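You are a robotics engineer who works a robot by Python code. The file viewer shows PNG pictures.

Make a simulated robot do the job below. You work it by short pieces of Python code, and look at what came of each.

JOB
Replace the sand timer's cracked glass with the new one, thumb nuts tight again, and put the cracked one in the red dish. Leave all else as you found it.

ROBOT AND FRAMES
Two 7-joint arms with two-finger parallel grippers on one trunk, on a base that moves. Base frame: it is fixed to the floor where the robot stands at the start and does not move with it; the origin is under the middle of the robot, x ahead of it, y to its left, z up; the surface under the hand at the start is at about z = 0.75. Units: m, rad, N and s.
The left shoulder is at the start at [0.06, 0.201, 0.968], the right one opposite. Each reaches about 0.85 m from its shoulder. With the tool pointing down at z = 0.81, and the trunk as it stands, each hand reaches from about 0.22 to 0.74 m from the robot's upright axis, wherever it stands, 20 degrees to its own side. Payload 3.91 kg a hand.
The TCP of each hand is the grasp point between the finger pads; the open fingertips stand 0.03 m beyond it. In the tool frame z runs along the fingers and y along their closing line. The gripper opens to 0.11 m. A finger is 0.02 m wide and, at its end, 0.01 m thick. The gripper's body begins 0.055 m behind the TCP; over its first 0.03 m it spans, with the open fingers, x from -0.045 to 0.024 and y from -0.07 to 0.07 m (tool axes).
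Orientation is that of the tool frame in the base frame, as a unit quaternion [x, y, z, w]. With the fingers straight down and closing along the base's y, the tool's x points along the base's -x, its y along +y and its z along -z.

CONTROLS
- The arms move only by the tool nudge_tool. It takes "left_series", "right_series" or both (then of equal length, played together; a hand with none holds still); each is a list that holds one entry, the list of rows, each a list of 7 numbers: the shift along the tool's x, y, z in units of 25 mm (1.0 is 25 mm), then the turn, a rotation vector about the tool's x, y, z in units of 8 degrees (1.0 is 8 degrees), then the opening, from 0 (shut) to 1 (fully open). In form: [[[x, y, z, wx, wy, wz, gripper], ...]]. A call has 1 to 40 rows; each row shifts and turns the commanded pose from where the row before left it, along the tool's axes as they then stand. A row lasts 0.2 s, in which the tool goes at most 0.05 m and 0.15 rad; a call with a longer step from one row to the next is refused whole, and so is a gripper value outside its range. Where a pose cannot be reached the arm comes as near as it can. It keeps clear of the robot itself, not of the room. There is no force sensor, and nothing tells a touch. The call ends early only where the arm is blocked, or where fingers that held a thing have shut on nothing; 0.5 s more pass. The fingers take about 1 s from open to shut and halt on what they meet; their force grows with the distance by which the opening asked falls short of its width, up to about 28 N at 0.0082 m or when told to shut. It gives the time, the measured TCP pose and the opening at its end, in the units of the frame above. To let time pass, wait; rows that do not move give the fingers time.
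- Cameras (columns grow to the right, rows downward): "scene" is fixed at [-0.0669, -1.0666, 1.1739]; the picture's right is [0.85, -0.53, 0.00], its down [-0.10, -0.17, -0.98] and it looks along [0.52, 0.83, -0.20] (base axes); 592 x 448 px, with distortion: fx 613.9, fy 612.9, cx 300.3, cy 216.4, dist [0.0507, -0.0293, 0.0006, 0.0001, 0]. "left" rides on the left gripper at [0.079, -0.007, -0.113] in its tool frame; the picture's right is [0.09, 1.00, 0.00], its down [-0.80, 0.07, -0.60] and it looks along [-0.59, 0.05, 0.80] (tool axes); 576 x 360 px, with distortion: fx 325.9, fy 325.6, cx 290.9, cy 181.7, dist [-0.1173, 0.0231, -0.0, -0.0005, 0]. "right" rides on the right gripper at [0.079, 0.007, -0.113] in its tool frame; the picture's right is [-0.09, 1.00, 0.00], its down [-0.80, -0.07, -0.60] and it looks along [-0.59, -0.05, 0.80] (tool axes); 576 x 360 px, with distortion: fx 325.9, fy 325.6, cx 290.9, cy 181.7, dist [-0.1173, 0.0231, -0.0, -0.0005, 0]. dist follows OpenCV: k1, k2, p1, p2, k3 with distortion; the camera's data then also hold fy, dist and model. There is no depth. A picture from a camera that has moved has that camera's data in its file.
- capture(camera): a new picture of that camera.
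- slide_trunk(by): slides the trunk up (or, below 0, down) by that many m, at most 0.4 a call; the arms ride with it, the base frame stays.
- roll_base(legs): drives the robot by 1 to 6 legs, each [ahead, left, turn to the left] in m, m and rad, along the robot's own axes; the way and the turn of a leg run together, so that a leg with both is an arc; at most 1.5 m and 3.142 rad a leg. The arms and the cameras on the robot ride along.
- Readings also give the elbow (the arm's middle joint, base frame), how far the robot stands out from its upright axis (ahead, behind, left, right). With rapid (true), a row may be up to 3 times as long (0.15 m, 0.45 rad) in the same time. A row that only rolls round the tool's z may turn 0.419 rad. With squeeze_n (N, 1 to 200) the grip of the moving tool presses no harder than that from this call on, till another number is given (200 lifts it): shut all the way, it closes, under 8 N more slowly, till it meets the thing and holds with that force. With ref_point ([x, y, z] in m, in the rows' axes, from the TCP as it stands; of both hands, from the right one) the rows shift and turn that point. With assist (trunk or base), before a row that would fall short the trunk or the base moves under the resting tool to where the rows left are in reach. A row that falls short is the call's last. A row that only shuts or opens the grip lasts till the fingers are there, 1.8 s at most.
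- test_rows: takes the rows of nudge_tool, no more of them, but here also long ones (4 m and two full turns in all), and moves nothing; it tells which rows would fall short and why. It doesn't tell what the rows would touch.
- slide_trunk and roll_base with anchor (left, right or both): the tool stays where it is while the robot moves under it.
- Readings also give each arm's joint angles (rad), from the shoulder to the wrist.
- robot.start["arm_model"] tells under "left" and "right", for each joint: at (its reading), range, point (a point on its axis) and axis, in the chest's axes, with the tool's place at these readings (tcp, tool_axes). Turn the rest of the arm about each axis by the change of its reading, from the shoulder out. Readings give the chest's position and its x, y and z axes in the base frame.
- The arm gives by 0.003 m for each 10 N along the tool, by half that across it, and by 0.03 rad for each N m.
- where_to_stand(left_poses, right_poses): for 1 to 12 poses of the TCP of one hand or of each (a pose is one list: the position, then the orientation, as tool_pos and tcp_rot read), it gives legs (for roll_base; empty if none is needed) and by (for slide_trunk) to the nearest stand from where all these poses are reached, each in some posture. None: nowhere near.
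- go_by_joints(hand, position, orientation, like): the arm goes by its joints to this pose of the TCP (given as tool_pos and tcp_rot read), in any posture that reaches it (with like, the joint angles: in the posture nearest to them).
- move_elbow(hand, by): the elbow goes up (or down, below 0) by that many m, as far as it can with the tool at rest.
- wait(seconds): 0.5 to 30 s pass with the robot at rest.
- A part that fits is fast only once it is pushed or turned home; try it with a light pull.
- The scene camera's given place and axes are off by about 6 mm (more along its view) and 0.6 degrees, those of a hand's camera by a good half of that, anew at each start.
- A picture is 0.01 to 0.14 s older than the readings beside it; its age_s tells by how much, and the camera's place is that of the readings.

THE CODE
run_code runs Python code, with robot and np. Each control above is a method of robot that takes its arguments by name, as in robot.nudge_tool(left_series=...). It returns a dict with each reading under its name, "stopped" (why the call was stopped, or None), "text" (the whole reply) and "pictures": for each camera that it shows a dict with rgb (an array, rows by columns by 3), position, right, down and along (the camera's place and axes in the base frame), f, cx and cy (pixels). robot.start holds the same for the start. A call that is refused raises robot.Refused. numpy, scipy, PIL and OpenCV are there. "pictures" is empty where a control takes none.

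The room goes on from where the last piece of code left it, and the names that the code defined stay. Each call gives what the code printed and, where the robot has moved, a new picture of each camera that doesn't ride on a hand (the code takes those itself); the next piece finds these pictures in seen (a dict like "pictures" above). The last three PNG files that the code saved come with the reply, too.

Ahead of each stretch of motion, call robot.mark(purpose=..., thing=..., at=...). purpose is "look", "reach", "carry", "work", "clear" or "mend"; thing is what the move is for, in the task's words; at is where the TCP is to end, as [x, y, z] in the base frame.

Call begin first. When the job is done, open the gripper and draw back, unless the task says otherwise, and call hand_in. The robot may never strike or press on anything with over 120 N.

Request:
begin()

```text
The code runs in /workdir/runs/start0.
t: 0.0
left_tool_pos: [0.4392, 0.0762, 0.9992]
left_tcp_rot: [0.0, 1.0, -0.001, -0.001]
left_grip_width: 0.11
left_joint angles: [-0.555, 0.433, -0.098, 1.56, -0.281, 1.321, 0.555]
left_elbow: [0.1787, 0.2364, 1.2824]
right_tool_pos: [0.3965, -0.3047, 1.0578]
right_tcp_rot: [0.001, 1.0, 0.0, -0.001]
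right_grip_width: 0.1101
right_joint angles: [-0.223, 0.07, -0.218, 1.581, -0.335, 1.497, 0.031]
right_elbow: [0.0832, -0.3107, 1.288]
trunk travel left (down, up): [-0.412, 0.178]
robot x, y, heading: [0.0003, 0.0025, 0.003]
stands out: [0.49, 0.287, 0.305, 0.373]
chest position: [0.0017, -0.0015, 0.9683]
chest axes: [[1.0, 0.0, -0.0015], [0.0, 1.0, 0.0005], [0.0015, -0.0005, 1.0]]
at 0 s; pictures: scene
```

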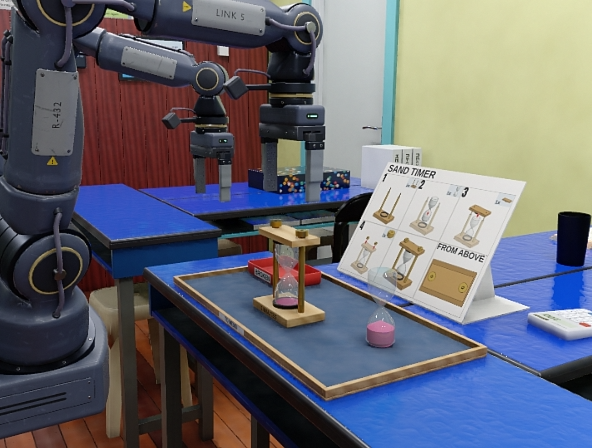

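```python
from PIL import Image
import cv2
print(robot.start.keys())
P={}
for c in ['scene','left','right']:
    r=robot.capture(camera=c)
    P[c]=r['pictures'][c]
    p=P[c]
    print(c,{k:v for k,v in p.items() if k!='rgb'})
    im=Image.fromarray(p['rgb'])
    if c=='scene':
        im=im.crop((160,130,560,420)).resize((1600,1160),Image.LANCZOS)
    else: im=im.resize((1440,900),Image.LANCZOS)
    im.save(c+'.png')
print(robot.start['arm_model'])
```

```text
dict_keys(['stopped', 'text', 't', 'left_tool_pos', 'left_tcp_rot', 'left_grip_width', 'left_joint angles', 'left_elbow', 'right_tool_pos', 'right_tcp_rot', 'right_grip_width', 'right_joint angles', 'right_elbow', 'trunk travel left (down, up)', 'robot x, y, heading', 'stands out', 'chest position', 'chest axes', 'pictures', 'arm_model'])
scene {'position': array([-0.0669, -1.0666,  1.1739]), 'right': array([ 0.8471, -0.5315,  0.    ]), 'down': array([-0.1037, -0.1653, -0.9808]), 'along': array([ 0.5212,  0.8308, -0.1951]), 'f': 613.9, 'cx': 300.3, 'cy': 216.4, 'fy': 612.9, 'dist': array([ 0.0507, -0.0293,  0.0006,  0.0001,  0.    ]), 'model': 'radial', 'age_s': 0.047}
left {'position': array([0.3592, 0.0701, 1.1141]), 'right': array([-0.0875,  0.9961,  0.0015]), 'down': array([0.8018, 0.0695, 0.5935]), 'along': array([ 0.5911,  0.0531, -0.8048]), 'f': 325.9, 'cx': 290.9, 'cy': 181.7, 'fy': 325.6, 'dist': array([-0.1173,  0.0231, -0.    , -0.0005,  0.    ]), 'model': 'radial', 'age_s': 0.036}
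right {'position': array([ 0.3164, -0.2958,  1.1712]), 'right': array([8.840e-02, 9.961e-01, 2.000e-04]), 'down': array([ 0.8009, -0.0712,  0.5945]), 'along': array([ 0.5921, -0.0524, -0.8041]), 'f': 325.9, 'cx': 290.9, 'cy': 181.7, 'fy': 325.6, 'dist': array([-0.1173,  0.0231, -0.    , -0.0005,  0.    ]), 'model': 'radial', 'age_s': 0.028}
{'left': {'at': [-0.55449, 0.43214, -0.09739, 1.5598, -0.2803, 1.32121, 0.55554], 'range': [[-2.25147, 2.25147], [-1.46608, 2.05949], [-2.56563, 2.56563], [0.03491, 2.6529], [-2.86234, 2.86234], [-2.00713, 2.00713], [-3.00197, 3.00197]], 'point': [[0.0588, 0.1466, -0.1509], [0.0585, 0.2019, 0.0002], [0.0945, 0.2125, 0.0944], [0.1784, 0.2373, 0.3143], [0.2607, 0.1863, 0.2898], [0.4354, 0.0778, 0.2378], [0.4356, 0.0778, 0.1678]], 'axis': [[-0.0014, 0.3434, 0.9392], [0.5269, 0.7985, -0.2911], [-0.3546, -0.1047, -0.9291], [0.4493, 0.8524, -0.2676], [-0.8238, 0.5111, 0.2451], [0.5274, 0.8496, 0.0007], [-0.0021, 0.0005, 1.0]], 'slides': [False, False, False, False, False, False, False], 'tcp': [0.4359, 0.0777, 0.0328], 'tool_axes': [[-1.0, 0.0, -0.0021], [0.0, 1.0, -0.0005], [0.0021, -0.0005, -1.0]]}, 'right': {'at': [-0.22323, 0.07069, -0.21782, 1.58057, -0.33545, 1.49784, 0.03159], 'range': [[-2.25147, 2.25147], [-1.46608, 2.05949], [-2.56563, 2.56563], [0.03491, 2.6529], [-2.86234, 2.86234], [-2.00713, 2.00713], [-3.00197, 3.00197]], 'point': [[0.0588, -0.1458, -0.1508], [0.0585, -0.2009, 0.0004], [0.0654, -0.2341, 0.096], [0.0813, -0.3114, 0.319], [0.1809, -0.3083, 0.312], [0.3924, -0.3017, 0.2969], [0.3925, -0.3017, 0.2269]], 'axis': [[0.0014, 0.3424, -0.9396], [-0.2219, 0.9162, 0.3336], [0.0674, -0.3269, 0.9427], [-0.0063, 0.9446, 0.328], [0.997, 0.0313, -0.0708], [-0.0314, 0.9995, -0.0004], [0.0021, -0.0004, -1.0]], 'slides': [False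, False, False, False, False, False, False], 'tcp': [0.3928, -0.3017, 0.0919], 'tool_axes': [[-1.0, 0.0003, -0.0021], [0.0003, 1.0, -0.0004], [0.0021, -0.0004, -1.0]]}}
at 0 s; pictures: scene.png, left.png, right.png
```

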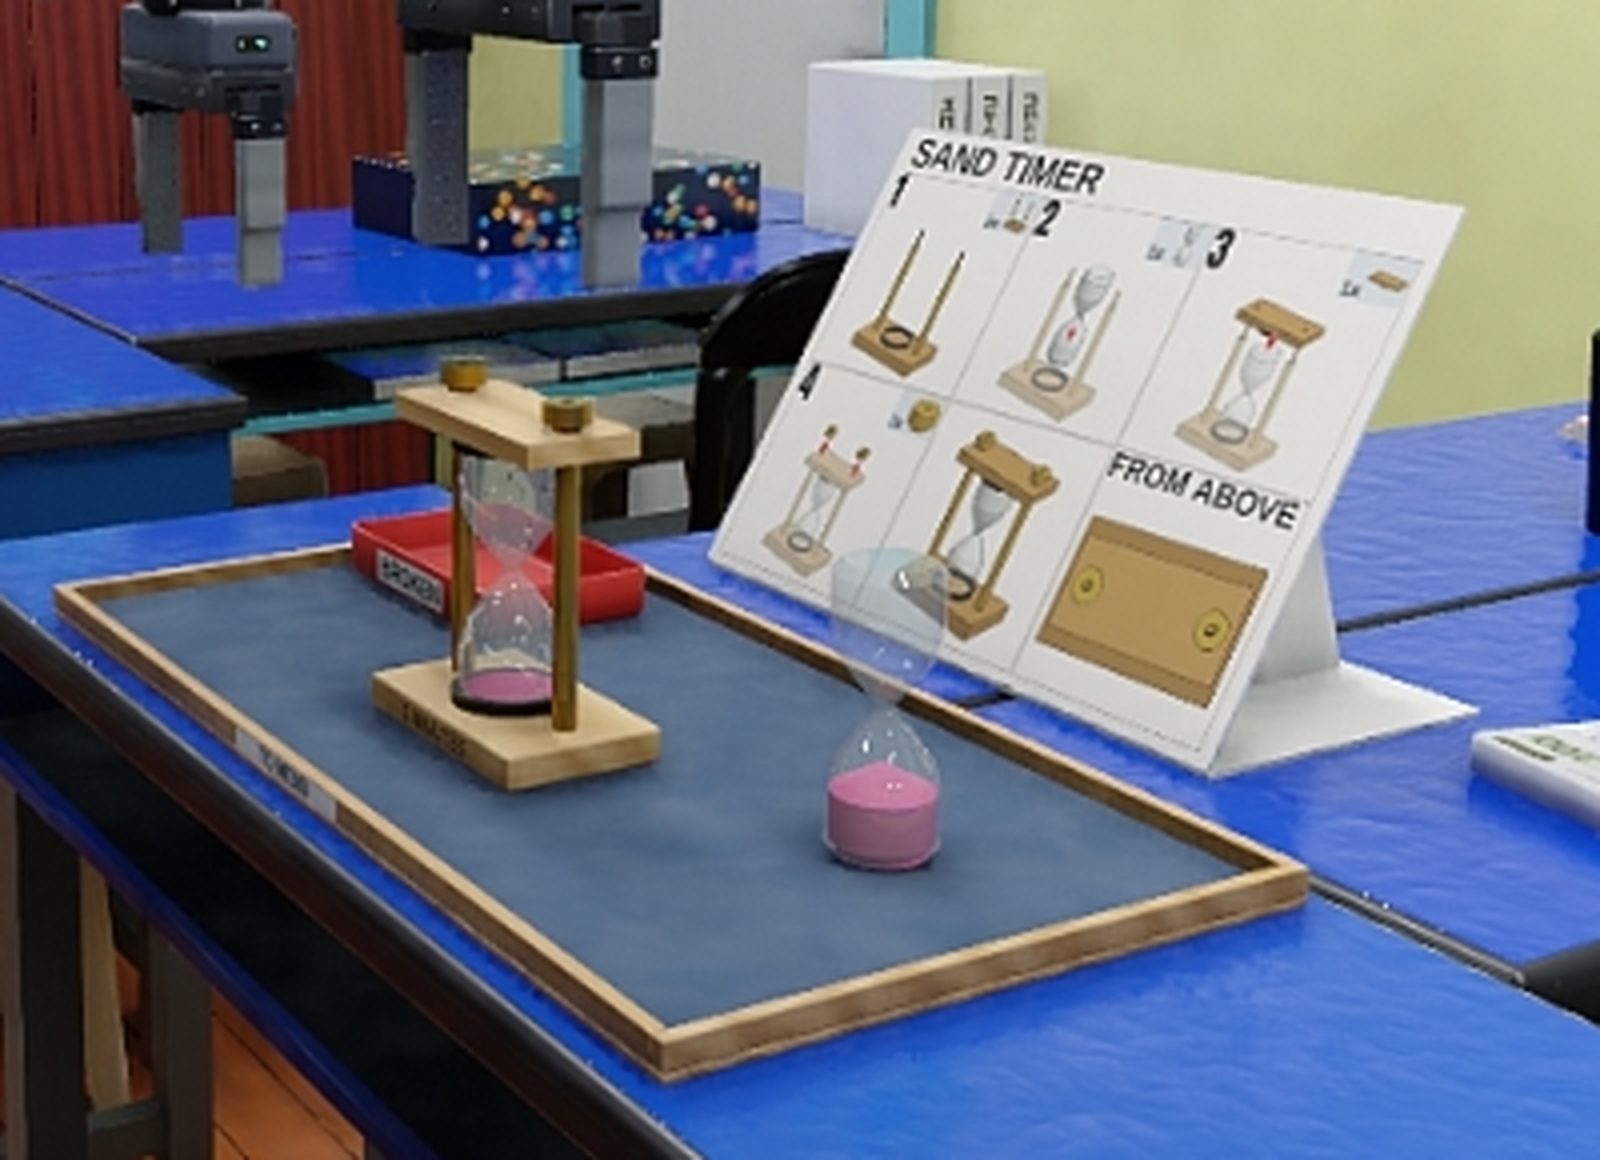

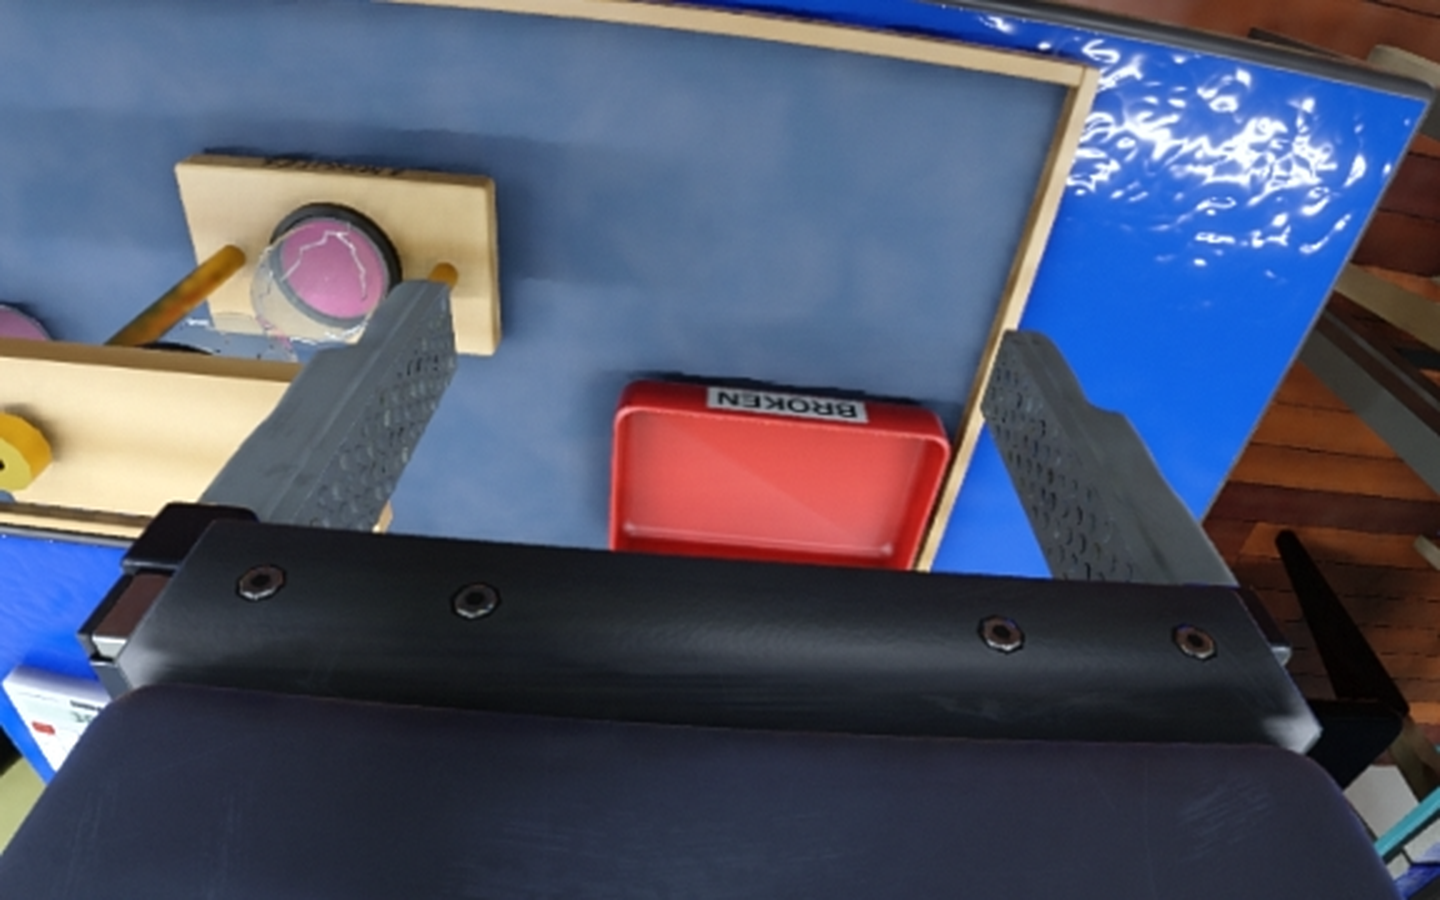

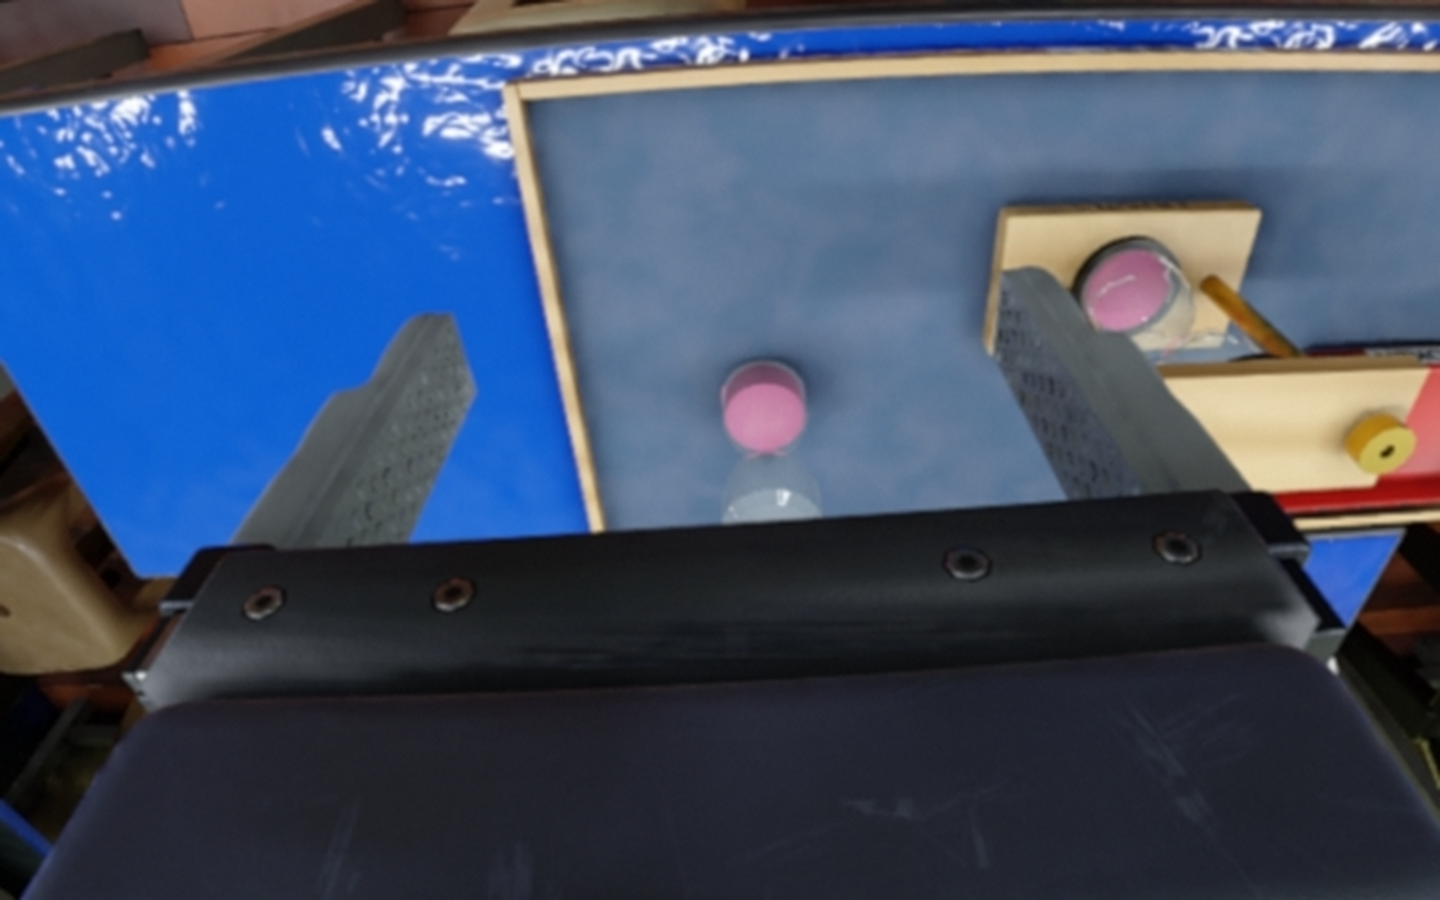

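```python
from scipy.spatial.transform import Rotation as Rot
from PIL import ImageDraw
def K(p): return np.array([[p['f'],0,p['cx']],[0,p['fy'],p['cy']],[0,0,1.]])
def Rm(p): return np.array([p['right'],p['down'],p['along']]).T
def ray(p,u,v):
    x=cv2.undistortPointsIter(np.array([[[u,v]]],float),K(p),np.array(p['dist']),None,None,(3,100,1e-9))[0,0]
    d=Rm(p)@np.array([x[0],x[1],1]); return np.array(p['position']),d/np.linalg.norm(d)
def onz(p,u,v,z):
    o,d=ray(p,u,v); return o+d*(z-o[2])/d[2]
def proj(p,X):
    X=np.atleast_2d(X); c=(X-np.array(p['position']))@Rm(p)
    return cv2.projectPoints(c.astype(float),np.zeros(3),np.zeros(3),K(p),np.array(p['dist']))[0][:,0]
def tri(obs):
    A=np.zeros((3,3));b=np.zeros(3);rs=[ray(*o) for o in obs]
    for o,d in rs:
        M=np.eye(3)-np.outer(d,d);A+=M;b+=M@o
    X=np.linalg.solve(A,b)
    return X,[round(float(np.linalg.norm(np.cross(X-o,d))),4) for o,d in rs]
def cap(c,n=4):
    ps=[robot.capture(camera=c)['pictures'][c] for i in range(n)]
    p=dict(ps[-1]); p['rgb']=np.mean([q['rgb'].astype(float) for q in ps],0).round().astype(np.uint8); return p
def zoom(p,box,name,s=None,grid=10,pts=None):
    x0,y0,x1,y1=box
    s=s or max(1,int(min(1400/(x1-x0),1200/(y1-y0))))
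    im=Image.fromarray(p['rgb']).crop(box).resize(((x1-x0)*s,(y1-y0)*s),Image.BICUBIC)
    d=ImageDraw.Draw(im)
    if grid:
        for x in range(-(-x0//grid)*grid,x1,grid):
            X=(x-x0+.5)*s; d.line([X,0,X,10],fill='red'); d.text((X+2,10),str(x),fill='red')
            for y in range(-(-y0//grid)*grid,y1,grid):
                Y=(y-y0+.5)*s; d.rectangle([X-1,Y-1,X,Y],fill='red')
        for y in range(-(-y0//grid)*grid,y1,grid):
            Y=(y-y0+.5)*s; d.line([0,Y,10,Y],fill='red'); d.text((12,Y-4),str(y),fill='red')
    if pts is not None:
        for u,v in pts:
            X=(u-x0+.5)*s;Y=(v-y0+.5)*s; d.ellipse([X-1.5,Y-1.5,X+1.5,Y+1.5],fill=(0,255,0))
    im.save(name); print(name,'scale',s,'box',box)
for c in P: P[c]=cap(c,8)
P0=dict(P)
zoom(P['scene'],(235,210,345,335),'a.png')
zoom(P['scene'],(330,155,535,355),'b.png',grid=0)
zoom(P['left'],(0,40,220,230),'c.png')
```

```text
a.png scale 9 box (235, 210, 345, 335)
b.png scale 6 box (330, 155, 535, 355)
c.png scale 6 box (0, 40, 220, 230)
at 0 s; pictures: a.png, b.png, c.png
```

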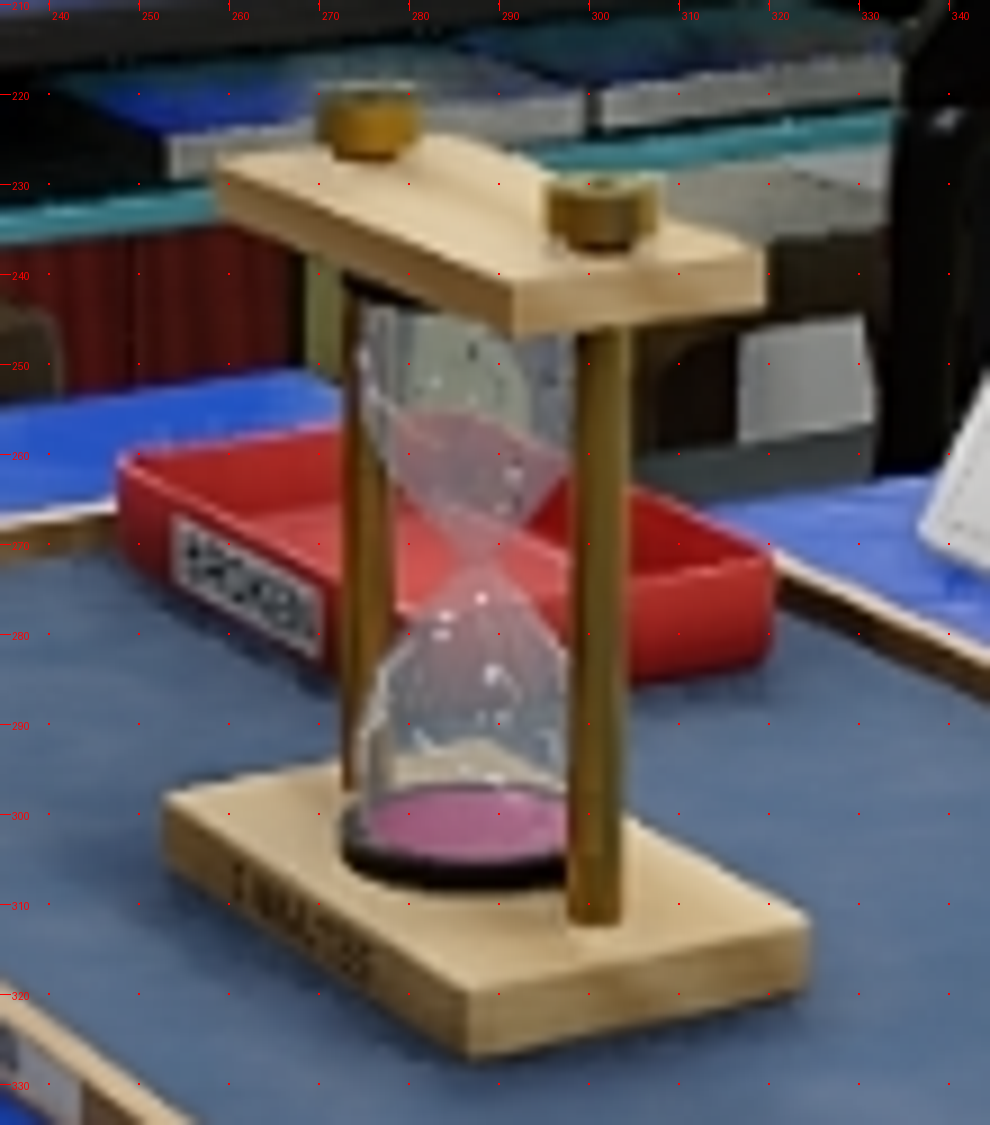

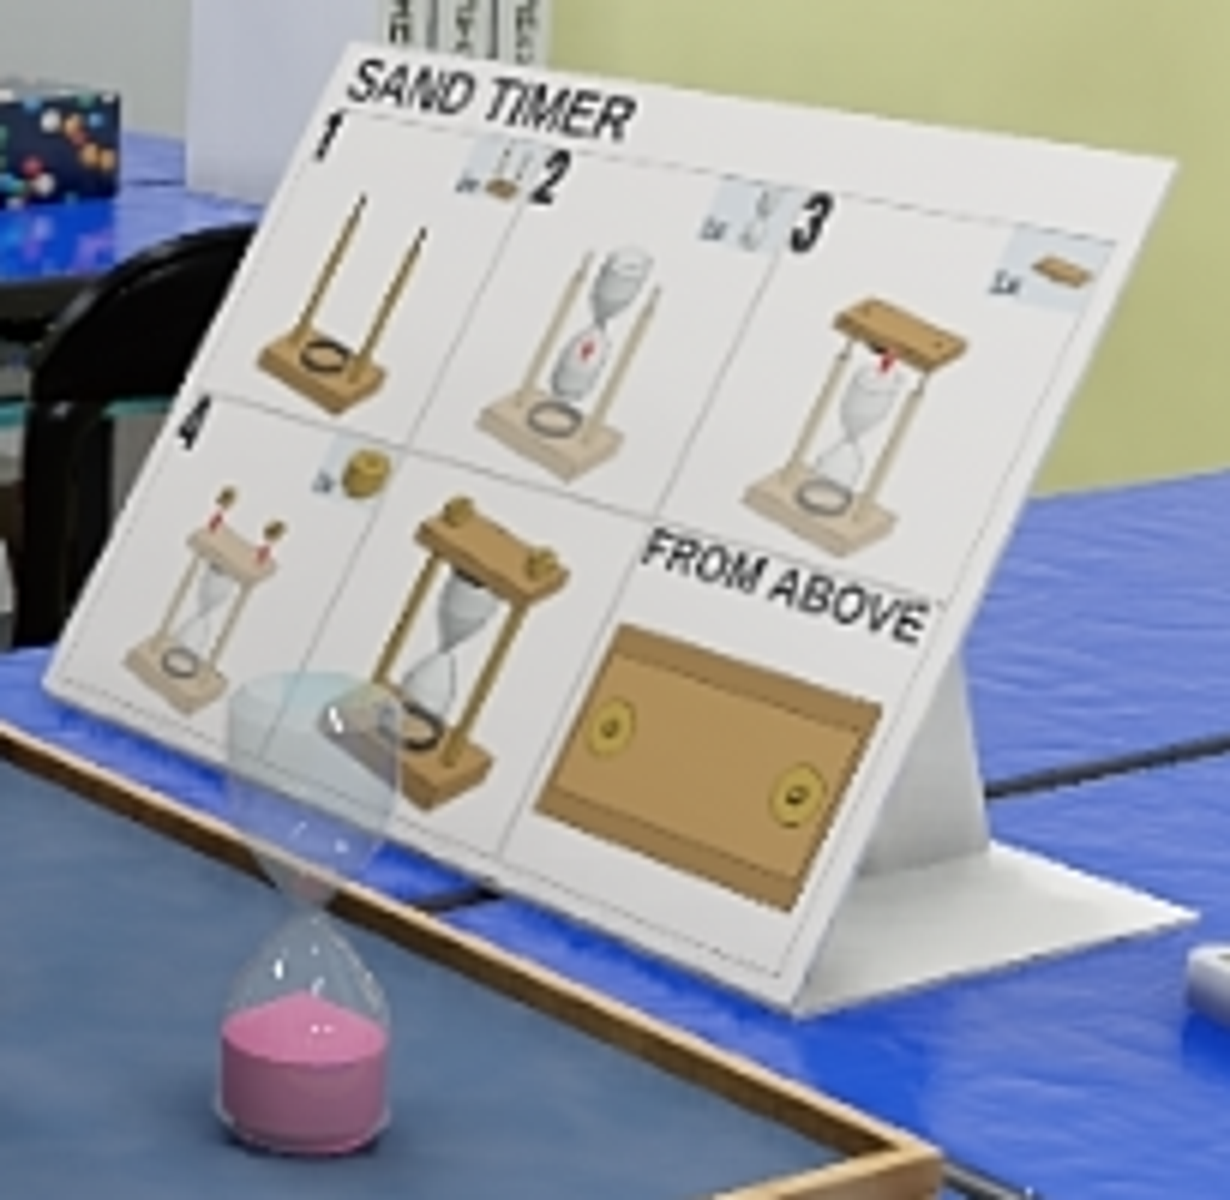

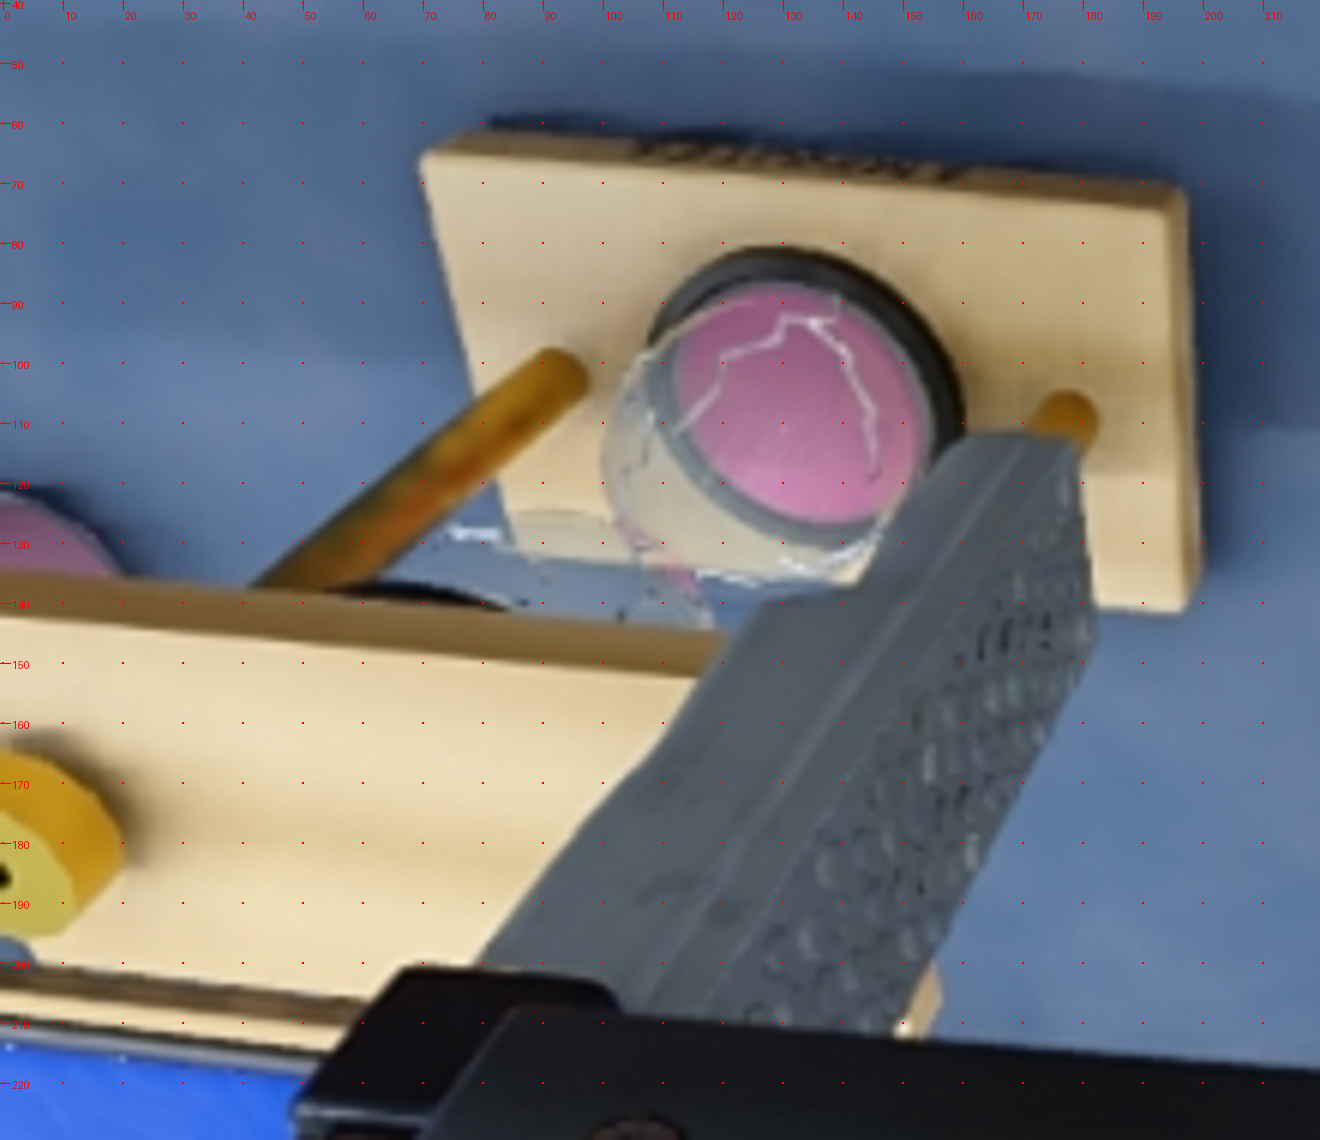

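```python
zoom(P['right'],(380,65,576,215),'a.png')
zoom(P['right'],(265,130,350,220),'b.png')
zoom(P['scene'],(350,255,420,360),'c.png')
```

```text
a.png scale 7 box (380, 65, 576, 215)
b.png scale 13 box (265, 130, 350, 220)
c.png scale 11 box (350, 255, 420, 360)
at 0 s; pictures: a.png, b.png, c.png
```

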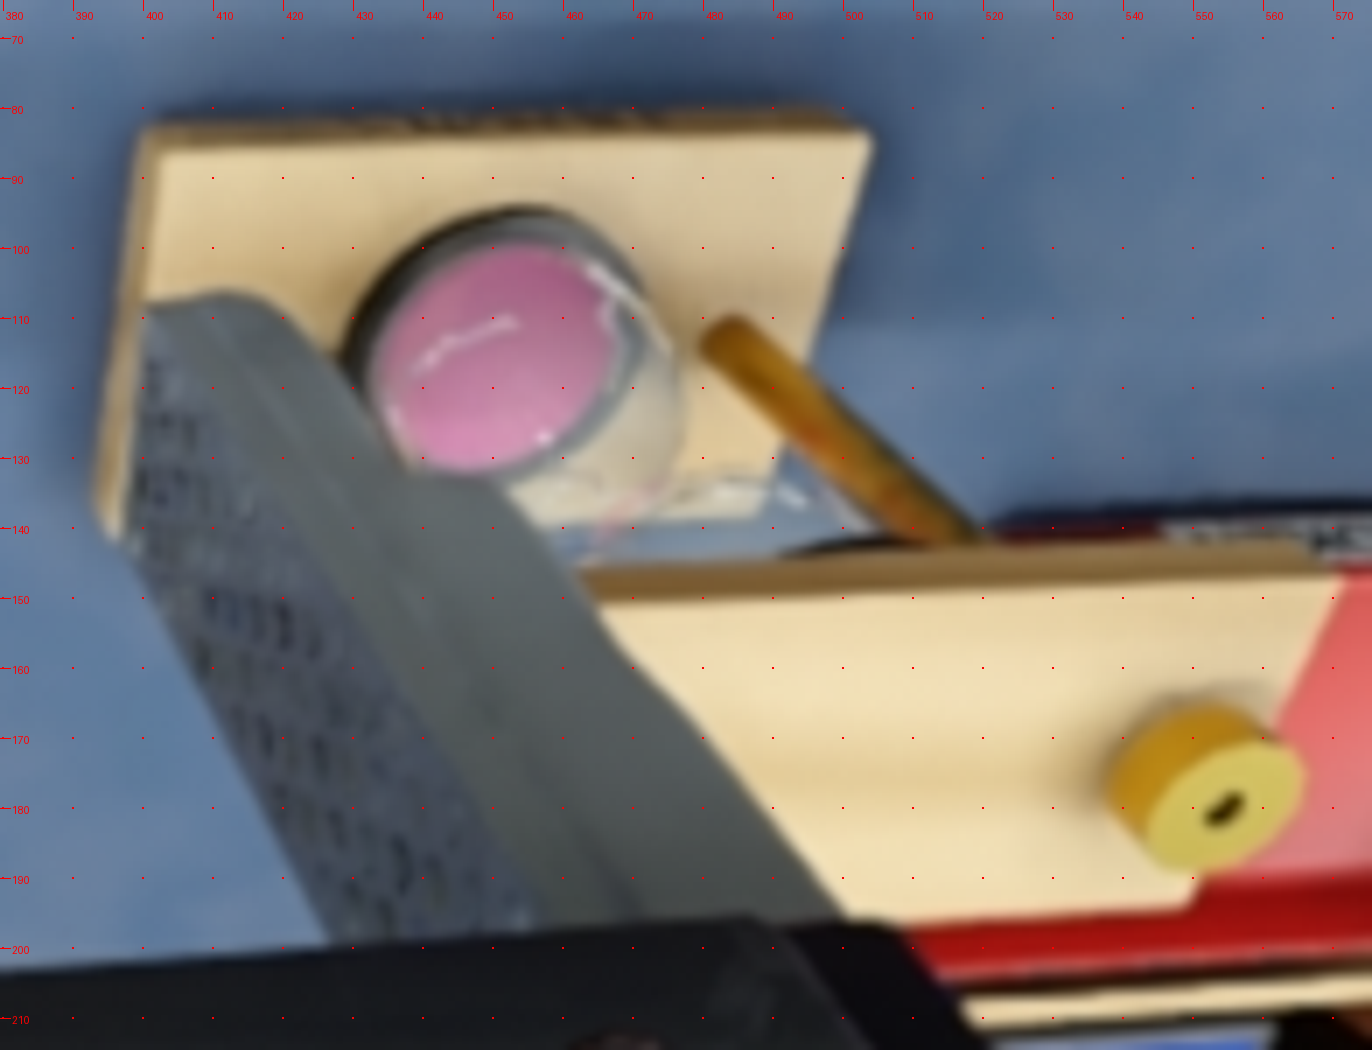

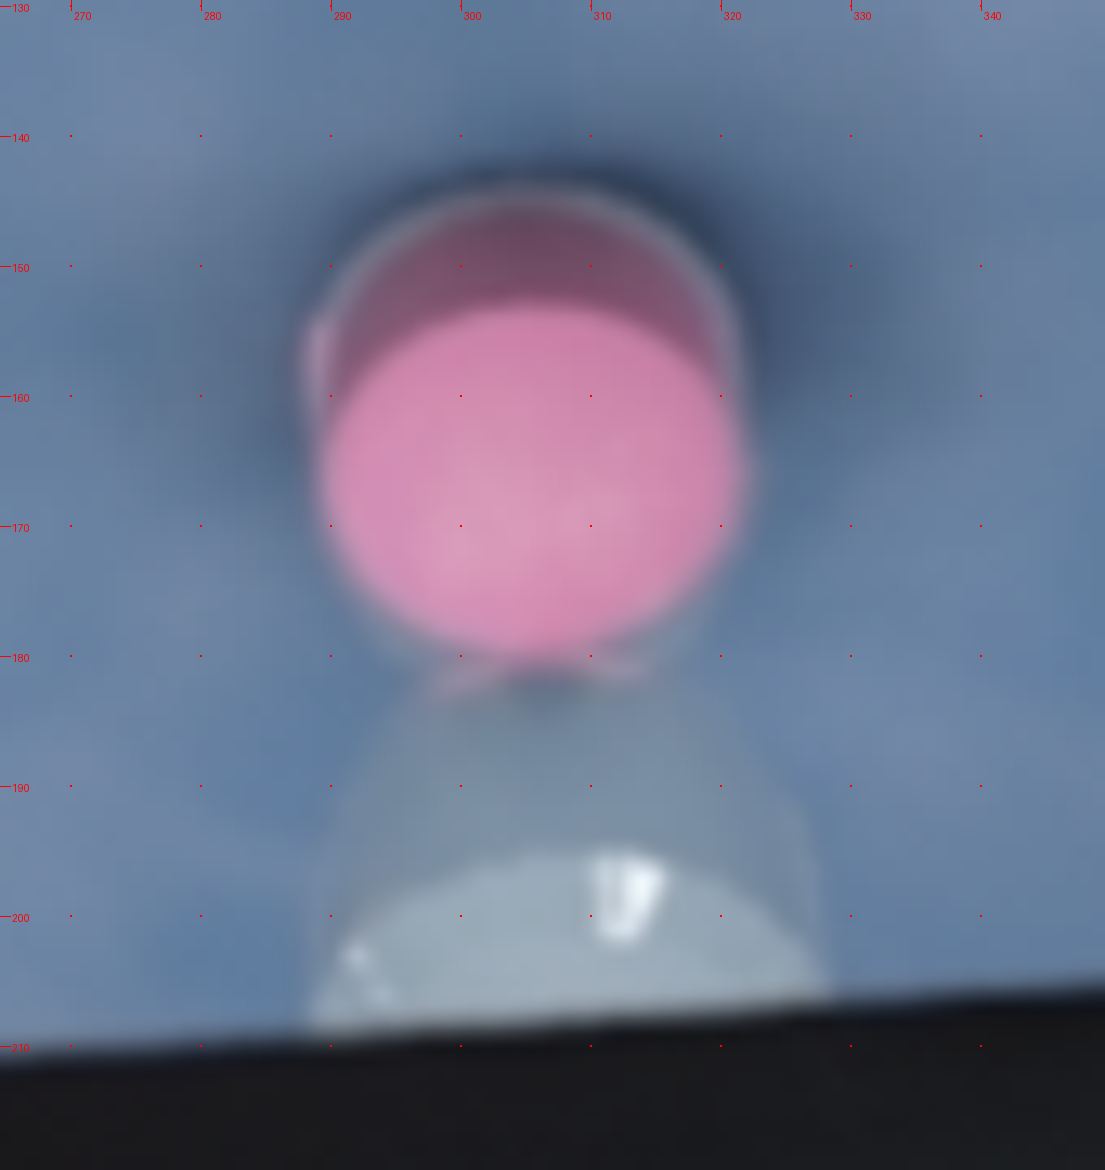

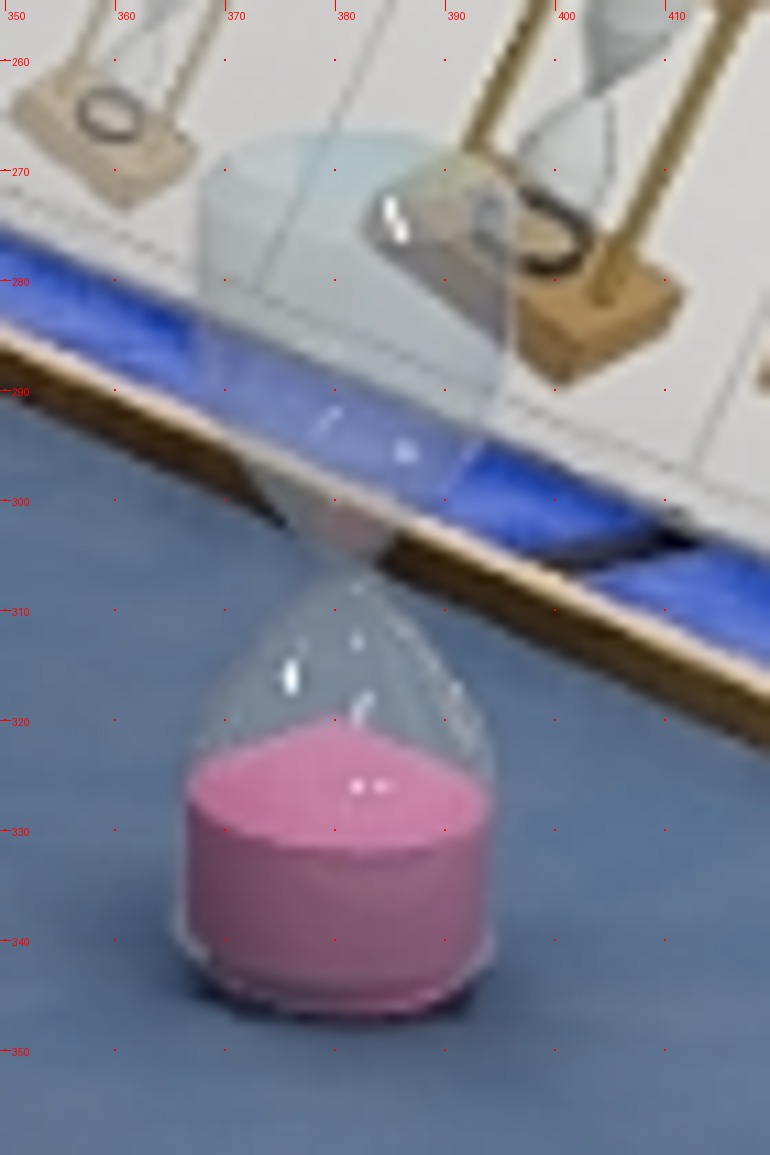

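```python
np.set_printoptions(precision=4,suppress=True)
S,L,Rr=P0['scene'],P0['left'],P0['right']
pts={'b_near-':[(L,69.5,65.3),(Rr,402.3,86.4),(S,286.7,319.5)],
'b_near+':[(L,194,75),(Rr,504.3,83.5),(S,252.7,298.3)],
'b_far+':[(L,196.7,141.8),(Rr,487.5,138),(S,288,291.5)],
'b_far-':[(L,86,131.5),(Rr,395.5,142),(S,324.5,311.5)],
'nut+':[(Rr,554.5,180),(S,275.5,219.7)],
'nut-':[(L,-1.5,185),(S,301.3,230)],
't_near+':[(Rr,571.5,146.7),(S,258.5,227.7)],
't_far+':[(Rr,549.3,194),(S,284.5,224.5)],
'sand':[(L,132.3,107),(Rr,450.5,115.5),(S,287.3,301)],
'newsand':[(Rr,305.6,166.3),(S,380.2,326.8)],
'post+':[(L,177,110),(Rr,483.5,113.5)],
}
for k,o in pts.items():
    print(k,*tri(o), tri(o[:2]) if len(o)>2 else '')
print('dish',[onz(L,u/2.5,v/2.5,.78) for u,v in [(615,408),(950,437)]],[onz(S,u,v,.78) for u,v in [(247.5,260.5),(321,271.5)]])
print('tray',[onz(S,160+u/4,130+v/4,.765) for u,v in [(55,588),(665,1045),(1308,870)]],onz(Rr,505/2.5,85/2.5,.765),onz(L,1098/2.5,68/2.5,.765))
```

```text
b_near- [ 0.4727 -0.1632  0.7725] [0.0023, 0.0034, 0.0025] (array([ 0.475 , -0.1648,  0.7666]), [0.0009, 0.0009])
b_near+ [ 0.4766 -0.0244  0.7718] [0.0021, 0.0034, 0.0025] (array([ 0.4789, -0.0244,  0.7661]), [0.0011, 0.0011])
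b_far+ [ 0.558  -0.0272  0.7727] [0.0025, 0.004, 0.003] (array([ 0.5623, -0.0273,  0.7663]), [0.0014, 0.0014])
b_far- [ 0.5543 -0.1649  0.7728] [0.0022, 0.0033, 0.0023] (array([ 0.5576, -0.1665,  0.7674]), [0.0009, 0.0009])
nut+ [ 0.5101 -0.0566  0.9362] [0.0001, 0.0001] 
nut- [ 0.5156 -0.1418  0.9314] [0.0003, 0.0003] 
t_near+ [ 0.4831 -0.0379  0.9201] [0.0003, 0.0003] 
t_far+ [ 0.5415 -0.0385  0.92  ] [0.0005, 0.0005] 
sand [ 0.5147 -0.0954  0.7802] [0.0021, 0.0032, 0.0024] (array([ 0.5174, -0.0962,  0.775 ]), [0.0011, 0.0011])
newsand [ 0.5763 -0.2977  0.784 ] [0.0001, 0.0001] 
post+ [ 0.5199 -0.0461  0.7701] [0.0012, 0.0012] 
dish [array([0.5813, 0.0349, 0.78  ]), array([0.584 , 0.2036, 0.78  ])] [array([0.587 , 0.2156, 0.78  ]), array([0.6847, 0.0433, 0.78  ])]
tray [array([0.4051, 0.2279, 0.765 ]), array([ 0.3884, -0.4092,  0.765 ]), array([ 0.6984, -0.4228,  0.765 ])] [ 0.3883 -0.4082  0.765 ] [0.4061 0.2275 0.765 ]
at 0 s; pictures: none, as the robot has not moved
```

```python
def Rdown(yaw): # yaw about world z (ccw from above), 0 = start orientation
    return Rot.from_euler('z',yaw)*Rot.from_quat([0,1,0,0])
def Rside(yaw):
    return Rot.from_euler('z',yaw)*Rot.from_matrix(np.array([[0,0,1],[-1,0,0],[0,-1,0]],float).T)
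def pose(p,R): return list(map(float,p))+list(map(float,R.as_quat()))
for nm,ps in [('dish',[pose([.635,.10,.90],Rdown(np.pi/2))]),('dish2',[pose([.62,.075,.895],Rdown(np.pi/2))]),('dish2up',[pose([.62,.075,.94],Rdown(np.pi/2))]),('nut',[pose([.518,-.046,.95],Rdown(0))])]:
    print(nm,robot.where_to_stand(right_poses=ps)['text'])
print(robot.where_to_stand(left_poses=[pose([.52,-.03,.91],Rside(-.03)),pose([.40,.17,.96],Rside(-.03))])['text'])
AM=robot.start['arm_model']
def fk(h,q,all=False):
    m=AM[h];R=np.eye(3);t=np.zeros(3);J=[]
    for a,p,q0,qi in zip(m['axis'],m['point'],m['at'],q):
        a=np.array(a)/np.linalg.norm(a);p=np.array(p)
        J.append(R@p+t)
        Ri=Rot.from_rotvec(a*(qi-q0)).as_matrix()
        t=R@(p-Ri@p)+t;R=R@Ri
    X=R@np.array(m['tcp'])+t; RR=R@np.array(m['tool_axes']).T
    return (X,RR,J) if all else (X,RR)
from scipy.optimize import least_squares
def ik(h,p,R,q0,chest=np.array([.0017,-.0015,.9683])):
    rg=np.array(AM[h]['range'])
    def f(q):
        X,RR=fk(h,q)
        return np.r_[(X+chest-p)*100,Rot.from_matrix(RR@R.as_matrix().T).as_rotvec()*30,(q-q0)*.05]
    s=least_squares(f,np.clip(q0,rg[:,0]+.01,rg[:,1]-.01),bounds=(rg[:,0],rg[:,1]))
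    return s.x,np.linalg.norm(s.fun[:6]),fk(h,s.x,True)[2][3]+chest
print(ik('left',np.array([.52,-.03,.91]),Rside(-.03),np.array(AM['left']['at'])))
print(ik('left',np.array([.40,.17,.96]),Rside(-.03),np.array(AM['left']['at'])))
for y in (-.046,-.144):
  print(ik('right',np.array([.518,y,.95]),Rdown(0),np.array(AM['right']['at'])))
print(ik('right',np.array([.625,.08,.895]),Rdown(1.2),np.array(AM['right']['at'])))
zoom(P['scene'],(150,60,350,215),'a.png')
```

```text
dish legs: [[0.075, 0.075, 0.0], [0.0, 0.0, 0.262]]
by: 0.0
dish2 legs: [[0.075, 0.15, 0.0]]
by: 0.0
dish2up legs: [[0.075, 0.075, 0.0], [0.0, 0.0, 0.262]]
by: 0.0
nut legs: []
by: 0.0
legs: []
by: 0.0
(array([0.156 , 1.0004, 0.2463, 1.5257, 1.1779, 1.1619, 0.7205]), np.float64(0.00015193805615910095), array([0.341 , 0.3046, 1.1252]))
(array([ 0.2793,  0.5686, -0.22  ,  1.8663,  1.0459,  1.6824,  0.5817]), np.float64(0.00011518986454561789), array([0.2348, 0.3453, 1.2191]))
(array([-0.5091,  0.721 , -0.1315,  1.2964, -0.2433,  1.2791,  0.492 ]), np.float64(9.38049440006156e-05), array([ 0.2546, -0.1872,  1.2447]))
(array([-0.3536,  0.594 , -0.1552,  1.3988, -0.2678,  1.2461,  0.319 ]), np.float64(6.252152163765452e-05), array([ 0.2372, -0.2368,  1.2546]))
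(array([-0.5058,  1.4116, -0.0333,  0.2483, -0.2727,  1.6515, -0.7009]), np.float64(0.001621596427270165), array([ 0.352 , -0.0689,  1.0748]))
a.png scale 7 box (150, 60, 350, 215)
at 0 s; pictures: scene, a.png
```

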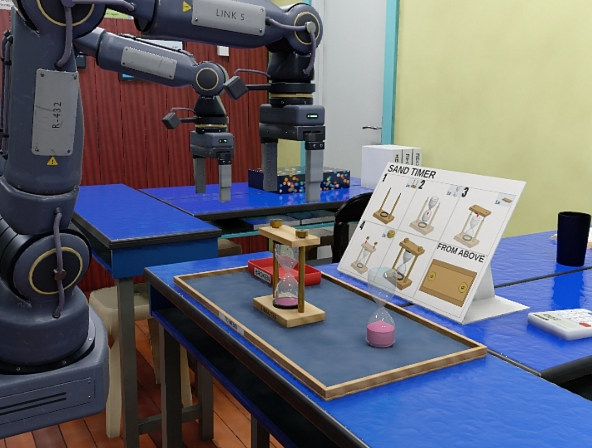

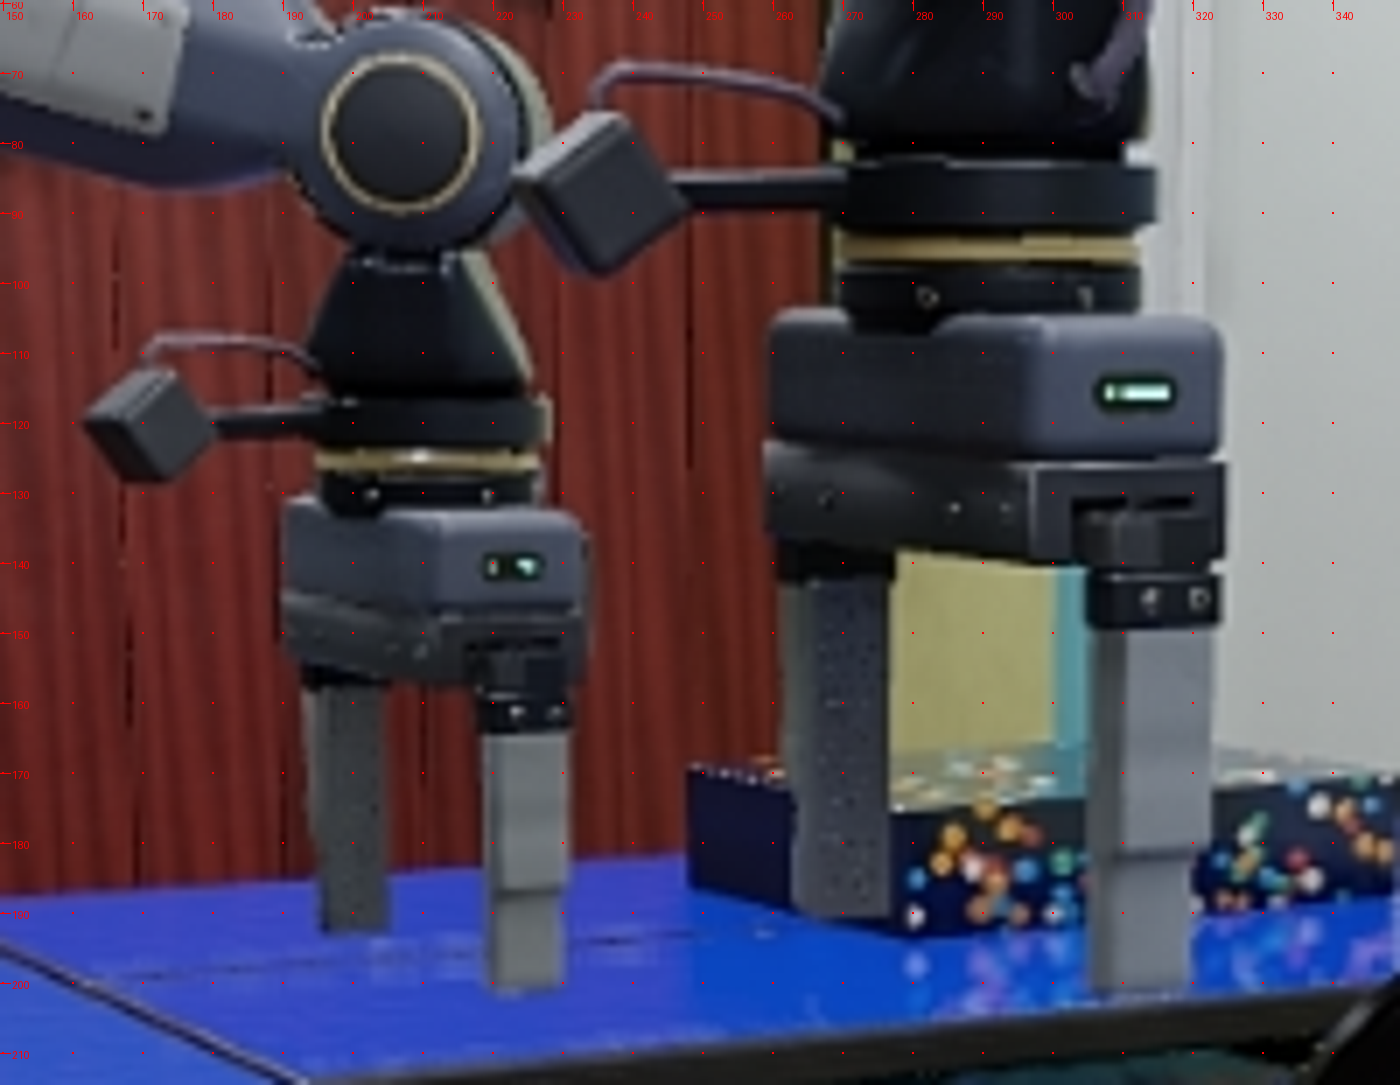

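```python
from scipy.interpolate import PchipInterpolator
st=robot.start
C={'left':dict(p=np.array([.4383,.0765,1.0003]),R=Rdown(0),g=.11),'right':dict(p=np.array([.3955,-.3036,1.0585]),R=Rdown(0),g=.11)}
LOG=[]
def W(p=None,R=None,g=None,rv=None): return dict(p=p,R=R,g=g,rv=rv)
def plan(h,wps,v=.035,w=.125,n=None,ease=True):
    """waypoints -> list of (p,R,g); rv = world rotation vector for this leg (may exceed pi)"""
    ps=[C[h]['p']];Rs=[C[h]['R']];gs=[C[h]['g']];rvs=[];ts=[0]
    for q in wps:
        p=ps[-1] if q['p'] is None else np.array(q['p'],float)
        rv=np.array(q['rv'],float) if q['rv'] is not None else (np.zeros(3) if q['R'] is None else (q['R']*Rs[-1].inv()).as_rotvec())
        ts.append(ts[-1]+max(np.linalg.norm(p-ps[-1])/v,np.linalg.norm(rv)/w,.3))
        ps.append(p);rvs.append(rv);Rs.append(Rot.from_rotvec(rv)*Rs[-1]);gs.append(gs[-1] if q['g'] is None else q['g'])
    T=ts[-1]
    if n is None: n=int(np.ceil(T+(1.4 if ease else 0)))
    wt=np.ones(n)
    if ease and n>=4: wt[0]=wt[-1]=.45; wt[1]=wt[-2]=.85
    elif ease and n==3: wt[0]=wt[-1]=.6
    tt=np.cumsum(wt)/wt.sum()*T
    pi=PchipInterpolator(ts,np.array(ps)); out=[]
    for t in tt:
        t=min(t,T); i=min(max(np.searchsorted(ts,t)-1,0),len(rvs)-1); a=(t-ts[i])/(ts[i+1]-ts[i])
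        out.append((pi(t),Rot.from_rotvec(rvs[i]*a)*Rs[i],gs[i]+(gs[i+1]-gs[i])*a))
    return out
def rows(h,tr):
    p,R=C[h]['p'],C[h]['R'];o=[]
    for p2,R2,g in tr:
        o.append([float(x) for x in np.r_[R.inv().apply(p2-p)/.025,(R.inv()*R2).as_rotvec()/np.radians(8),np.clip(g/.11,0,1)]]);p,R=p2,R2
    return o
def test(**k):
    r=robot.test_rows(**{h+'_series':[rows(h,t)] for h,t in k.items()}); print(r['text']); return r
def report(r,hs=('left','right')):
    for h in hs:
        dp=np.array(r[h+'_tool_pos'])-C[h]['p']; dr=(Rot.from_quat(r[h+'_tcp_rot'])*C[h]['R'].inv()).as_rotvec()
        print(h,'cmd',C[h]['p'],'err mm',(dp*1000).round(1),'rot',dr.round(3),'w',r[h+'_grip_width'],'q',np.round(r[h+'_joint angles'],2))
def go(left=None,right=None,quiet=False,**kw):
    global last
    k={h:t for h,t in (('left',left),('right',right)) if t is not None}
    r=robot.nudge_tool(**{h+'_series':[rows(h,t)] for h,t in k.items()},**kw); last=r
    for h,t in k.items(): C[h]=dict(p=np.array(t[-1][0]),R=t[-1][1],g=t[-1][2])
    LOG.append(({h:dict(C[h]) for h in C},{a:b for a,b in r.items() if a!='pictures'}))
    if r['stopped']: print('STOPPED',r['text']); report(r); raise RuntimeError('stopped')
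    if not quiet: print('t',r['t'],'chest',r['chest position']); report(r)
    return r
V={}
def snap(name,cams=('left','right','scene'),n=4):
    for c in cams:
        p=cap(c,n); p['cam']=c; p['C']={h:dict(C[h]) for h in C}; V[name,c]=p
for c in P0: P0[c]['cam']=c; P0[c]['C']={h:dict(C[h]) for h in C}; V['0',c]=P0[c]
YAW=-.029
tl=plan('left',[W([.522,.06,.915],Rside(YAW),.088)]); n=len(tl)
tr=plan('right',[W([.516,-.144,1.005],rv=[0,0,-2.0],g=.05)],n=n)
print(n); test(left=tl,right=tr)
```

```text
19
every row is in reach
at 0 s; pictures: scene
```

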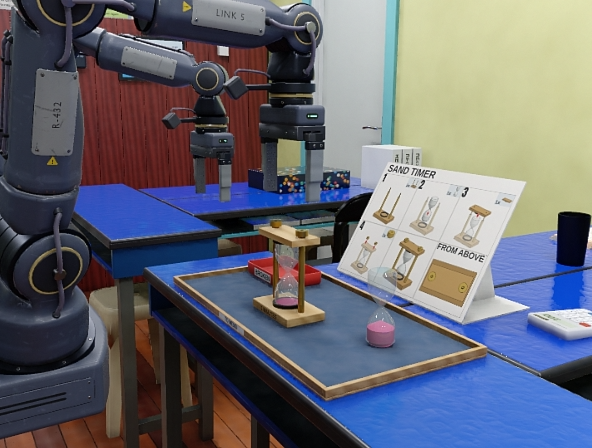

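```python
robot.mark(purpose='reach',thing="sand timer's top plate and right thumb nut",at=[.521,-.03,.91])
r=go(left=tl,right=tr)
snap('1')
for c,f in (('left','a.png'),('right','b.png')):
    zoom(V['1',c],(0,0,576,360),f,grid=20); print(V['1',c]['position'])
```

```text
t 5.2 chest [0.003, 0.0006, 0.9678]
left cmd [0.522 0.06  0.915] err mm [-0.1  1.4 -0.4] rot [-0.001  0.001  0.002] w 0.0872 q [0.22 0.91 0.08 1.51 1.15 1.4  0.74]
right cmd [ 0.516 -0.144  1.005] err mm [-0.5  1.1  1.9] rot [-0.001  0.002  0.002] w 0.0513 q [-0.53  0.56 -0.38  1.3  -0.15  1.39  2.23]
a.png scale 2 box (0, 0, 576, 360)
[0.5314 0.174  0.9924]
b.png scale 2 box (0, 0, 576, 360)
[ 0.5542 -0.0751  1.1194]
at 5 s; pictures: scene, a.png, b.png
```

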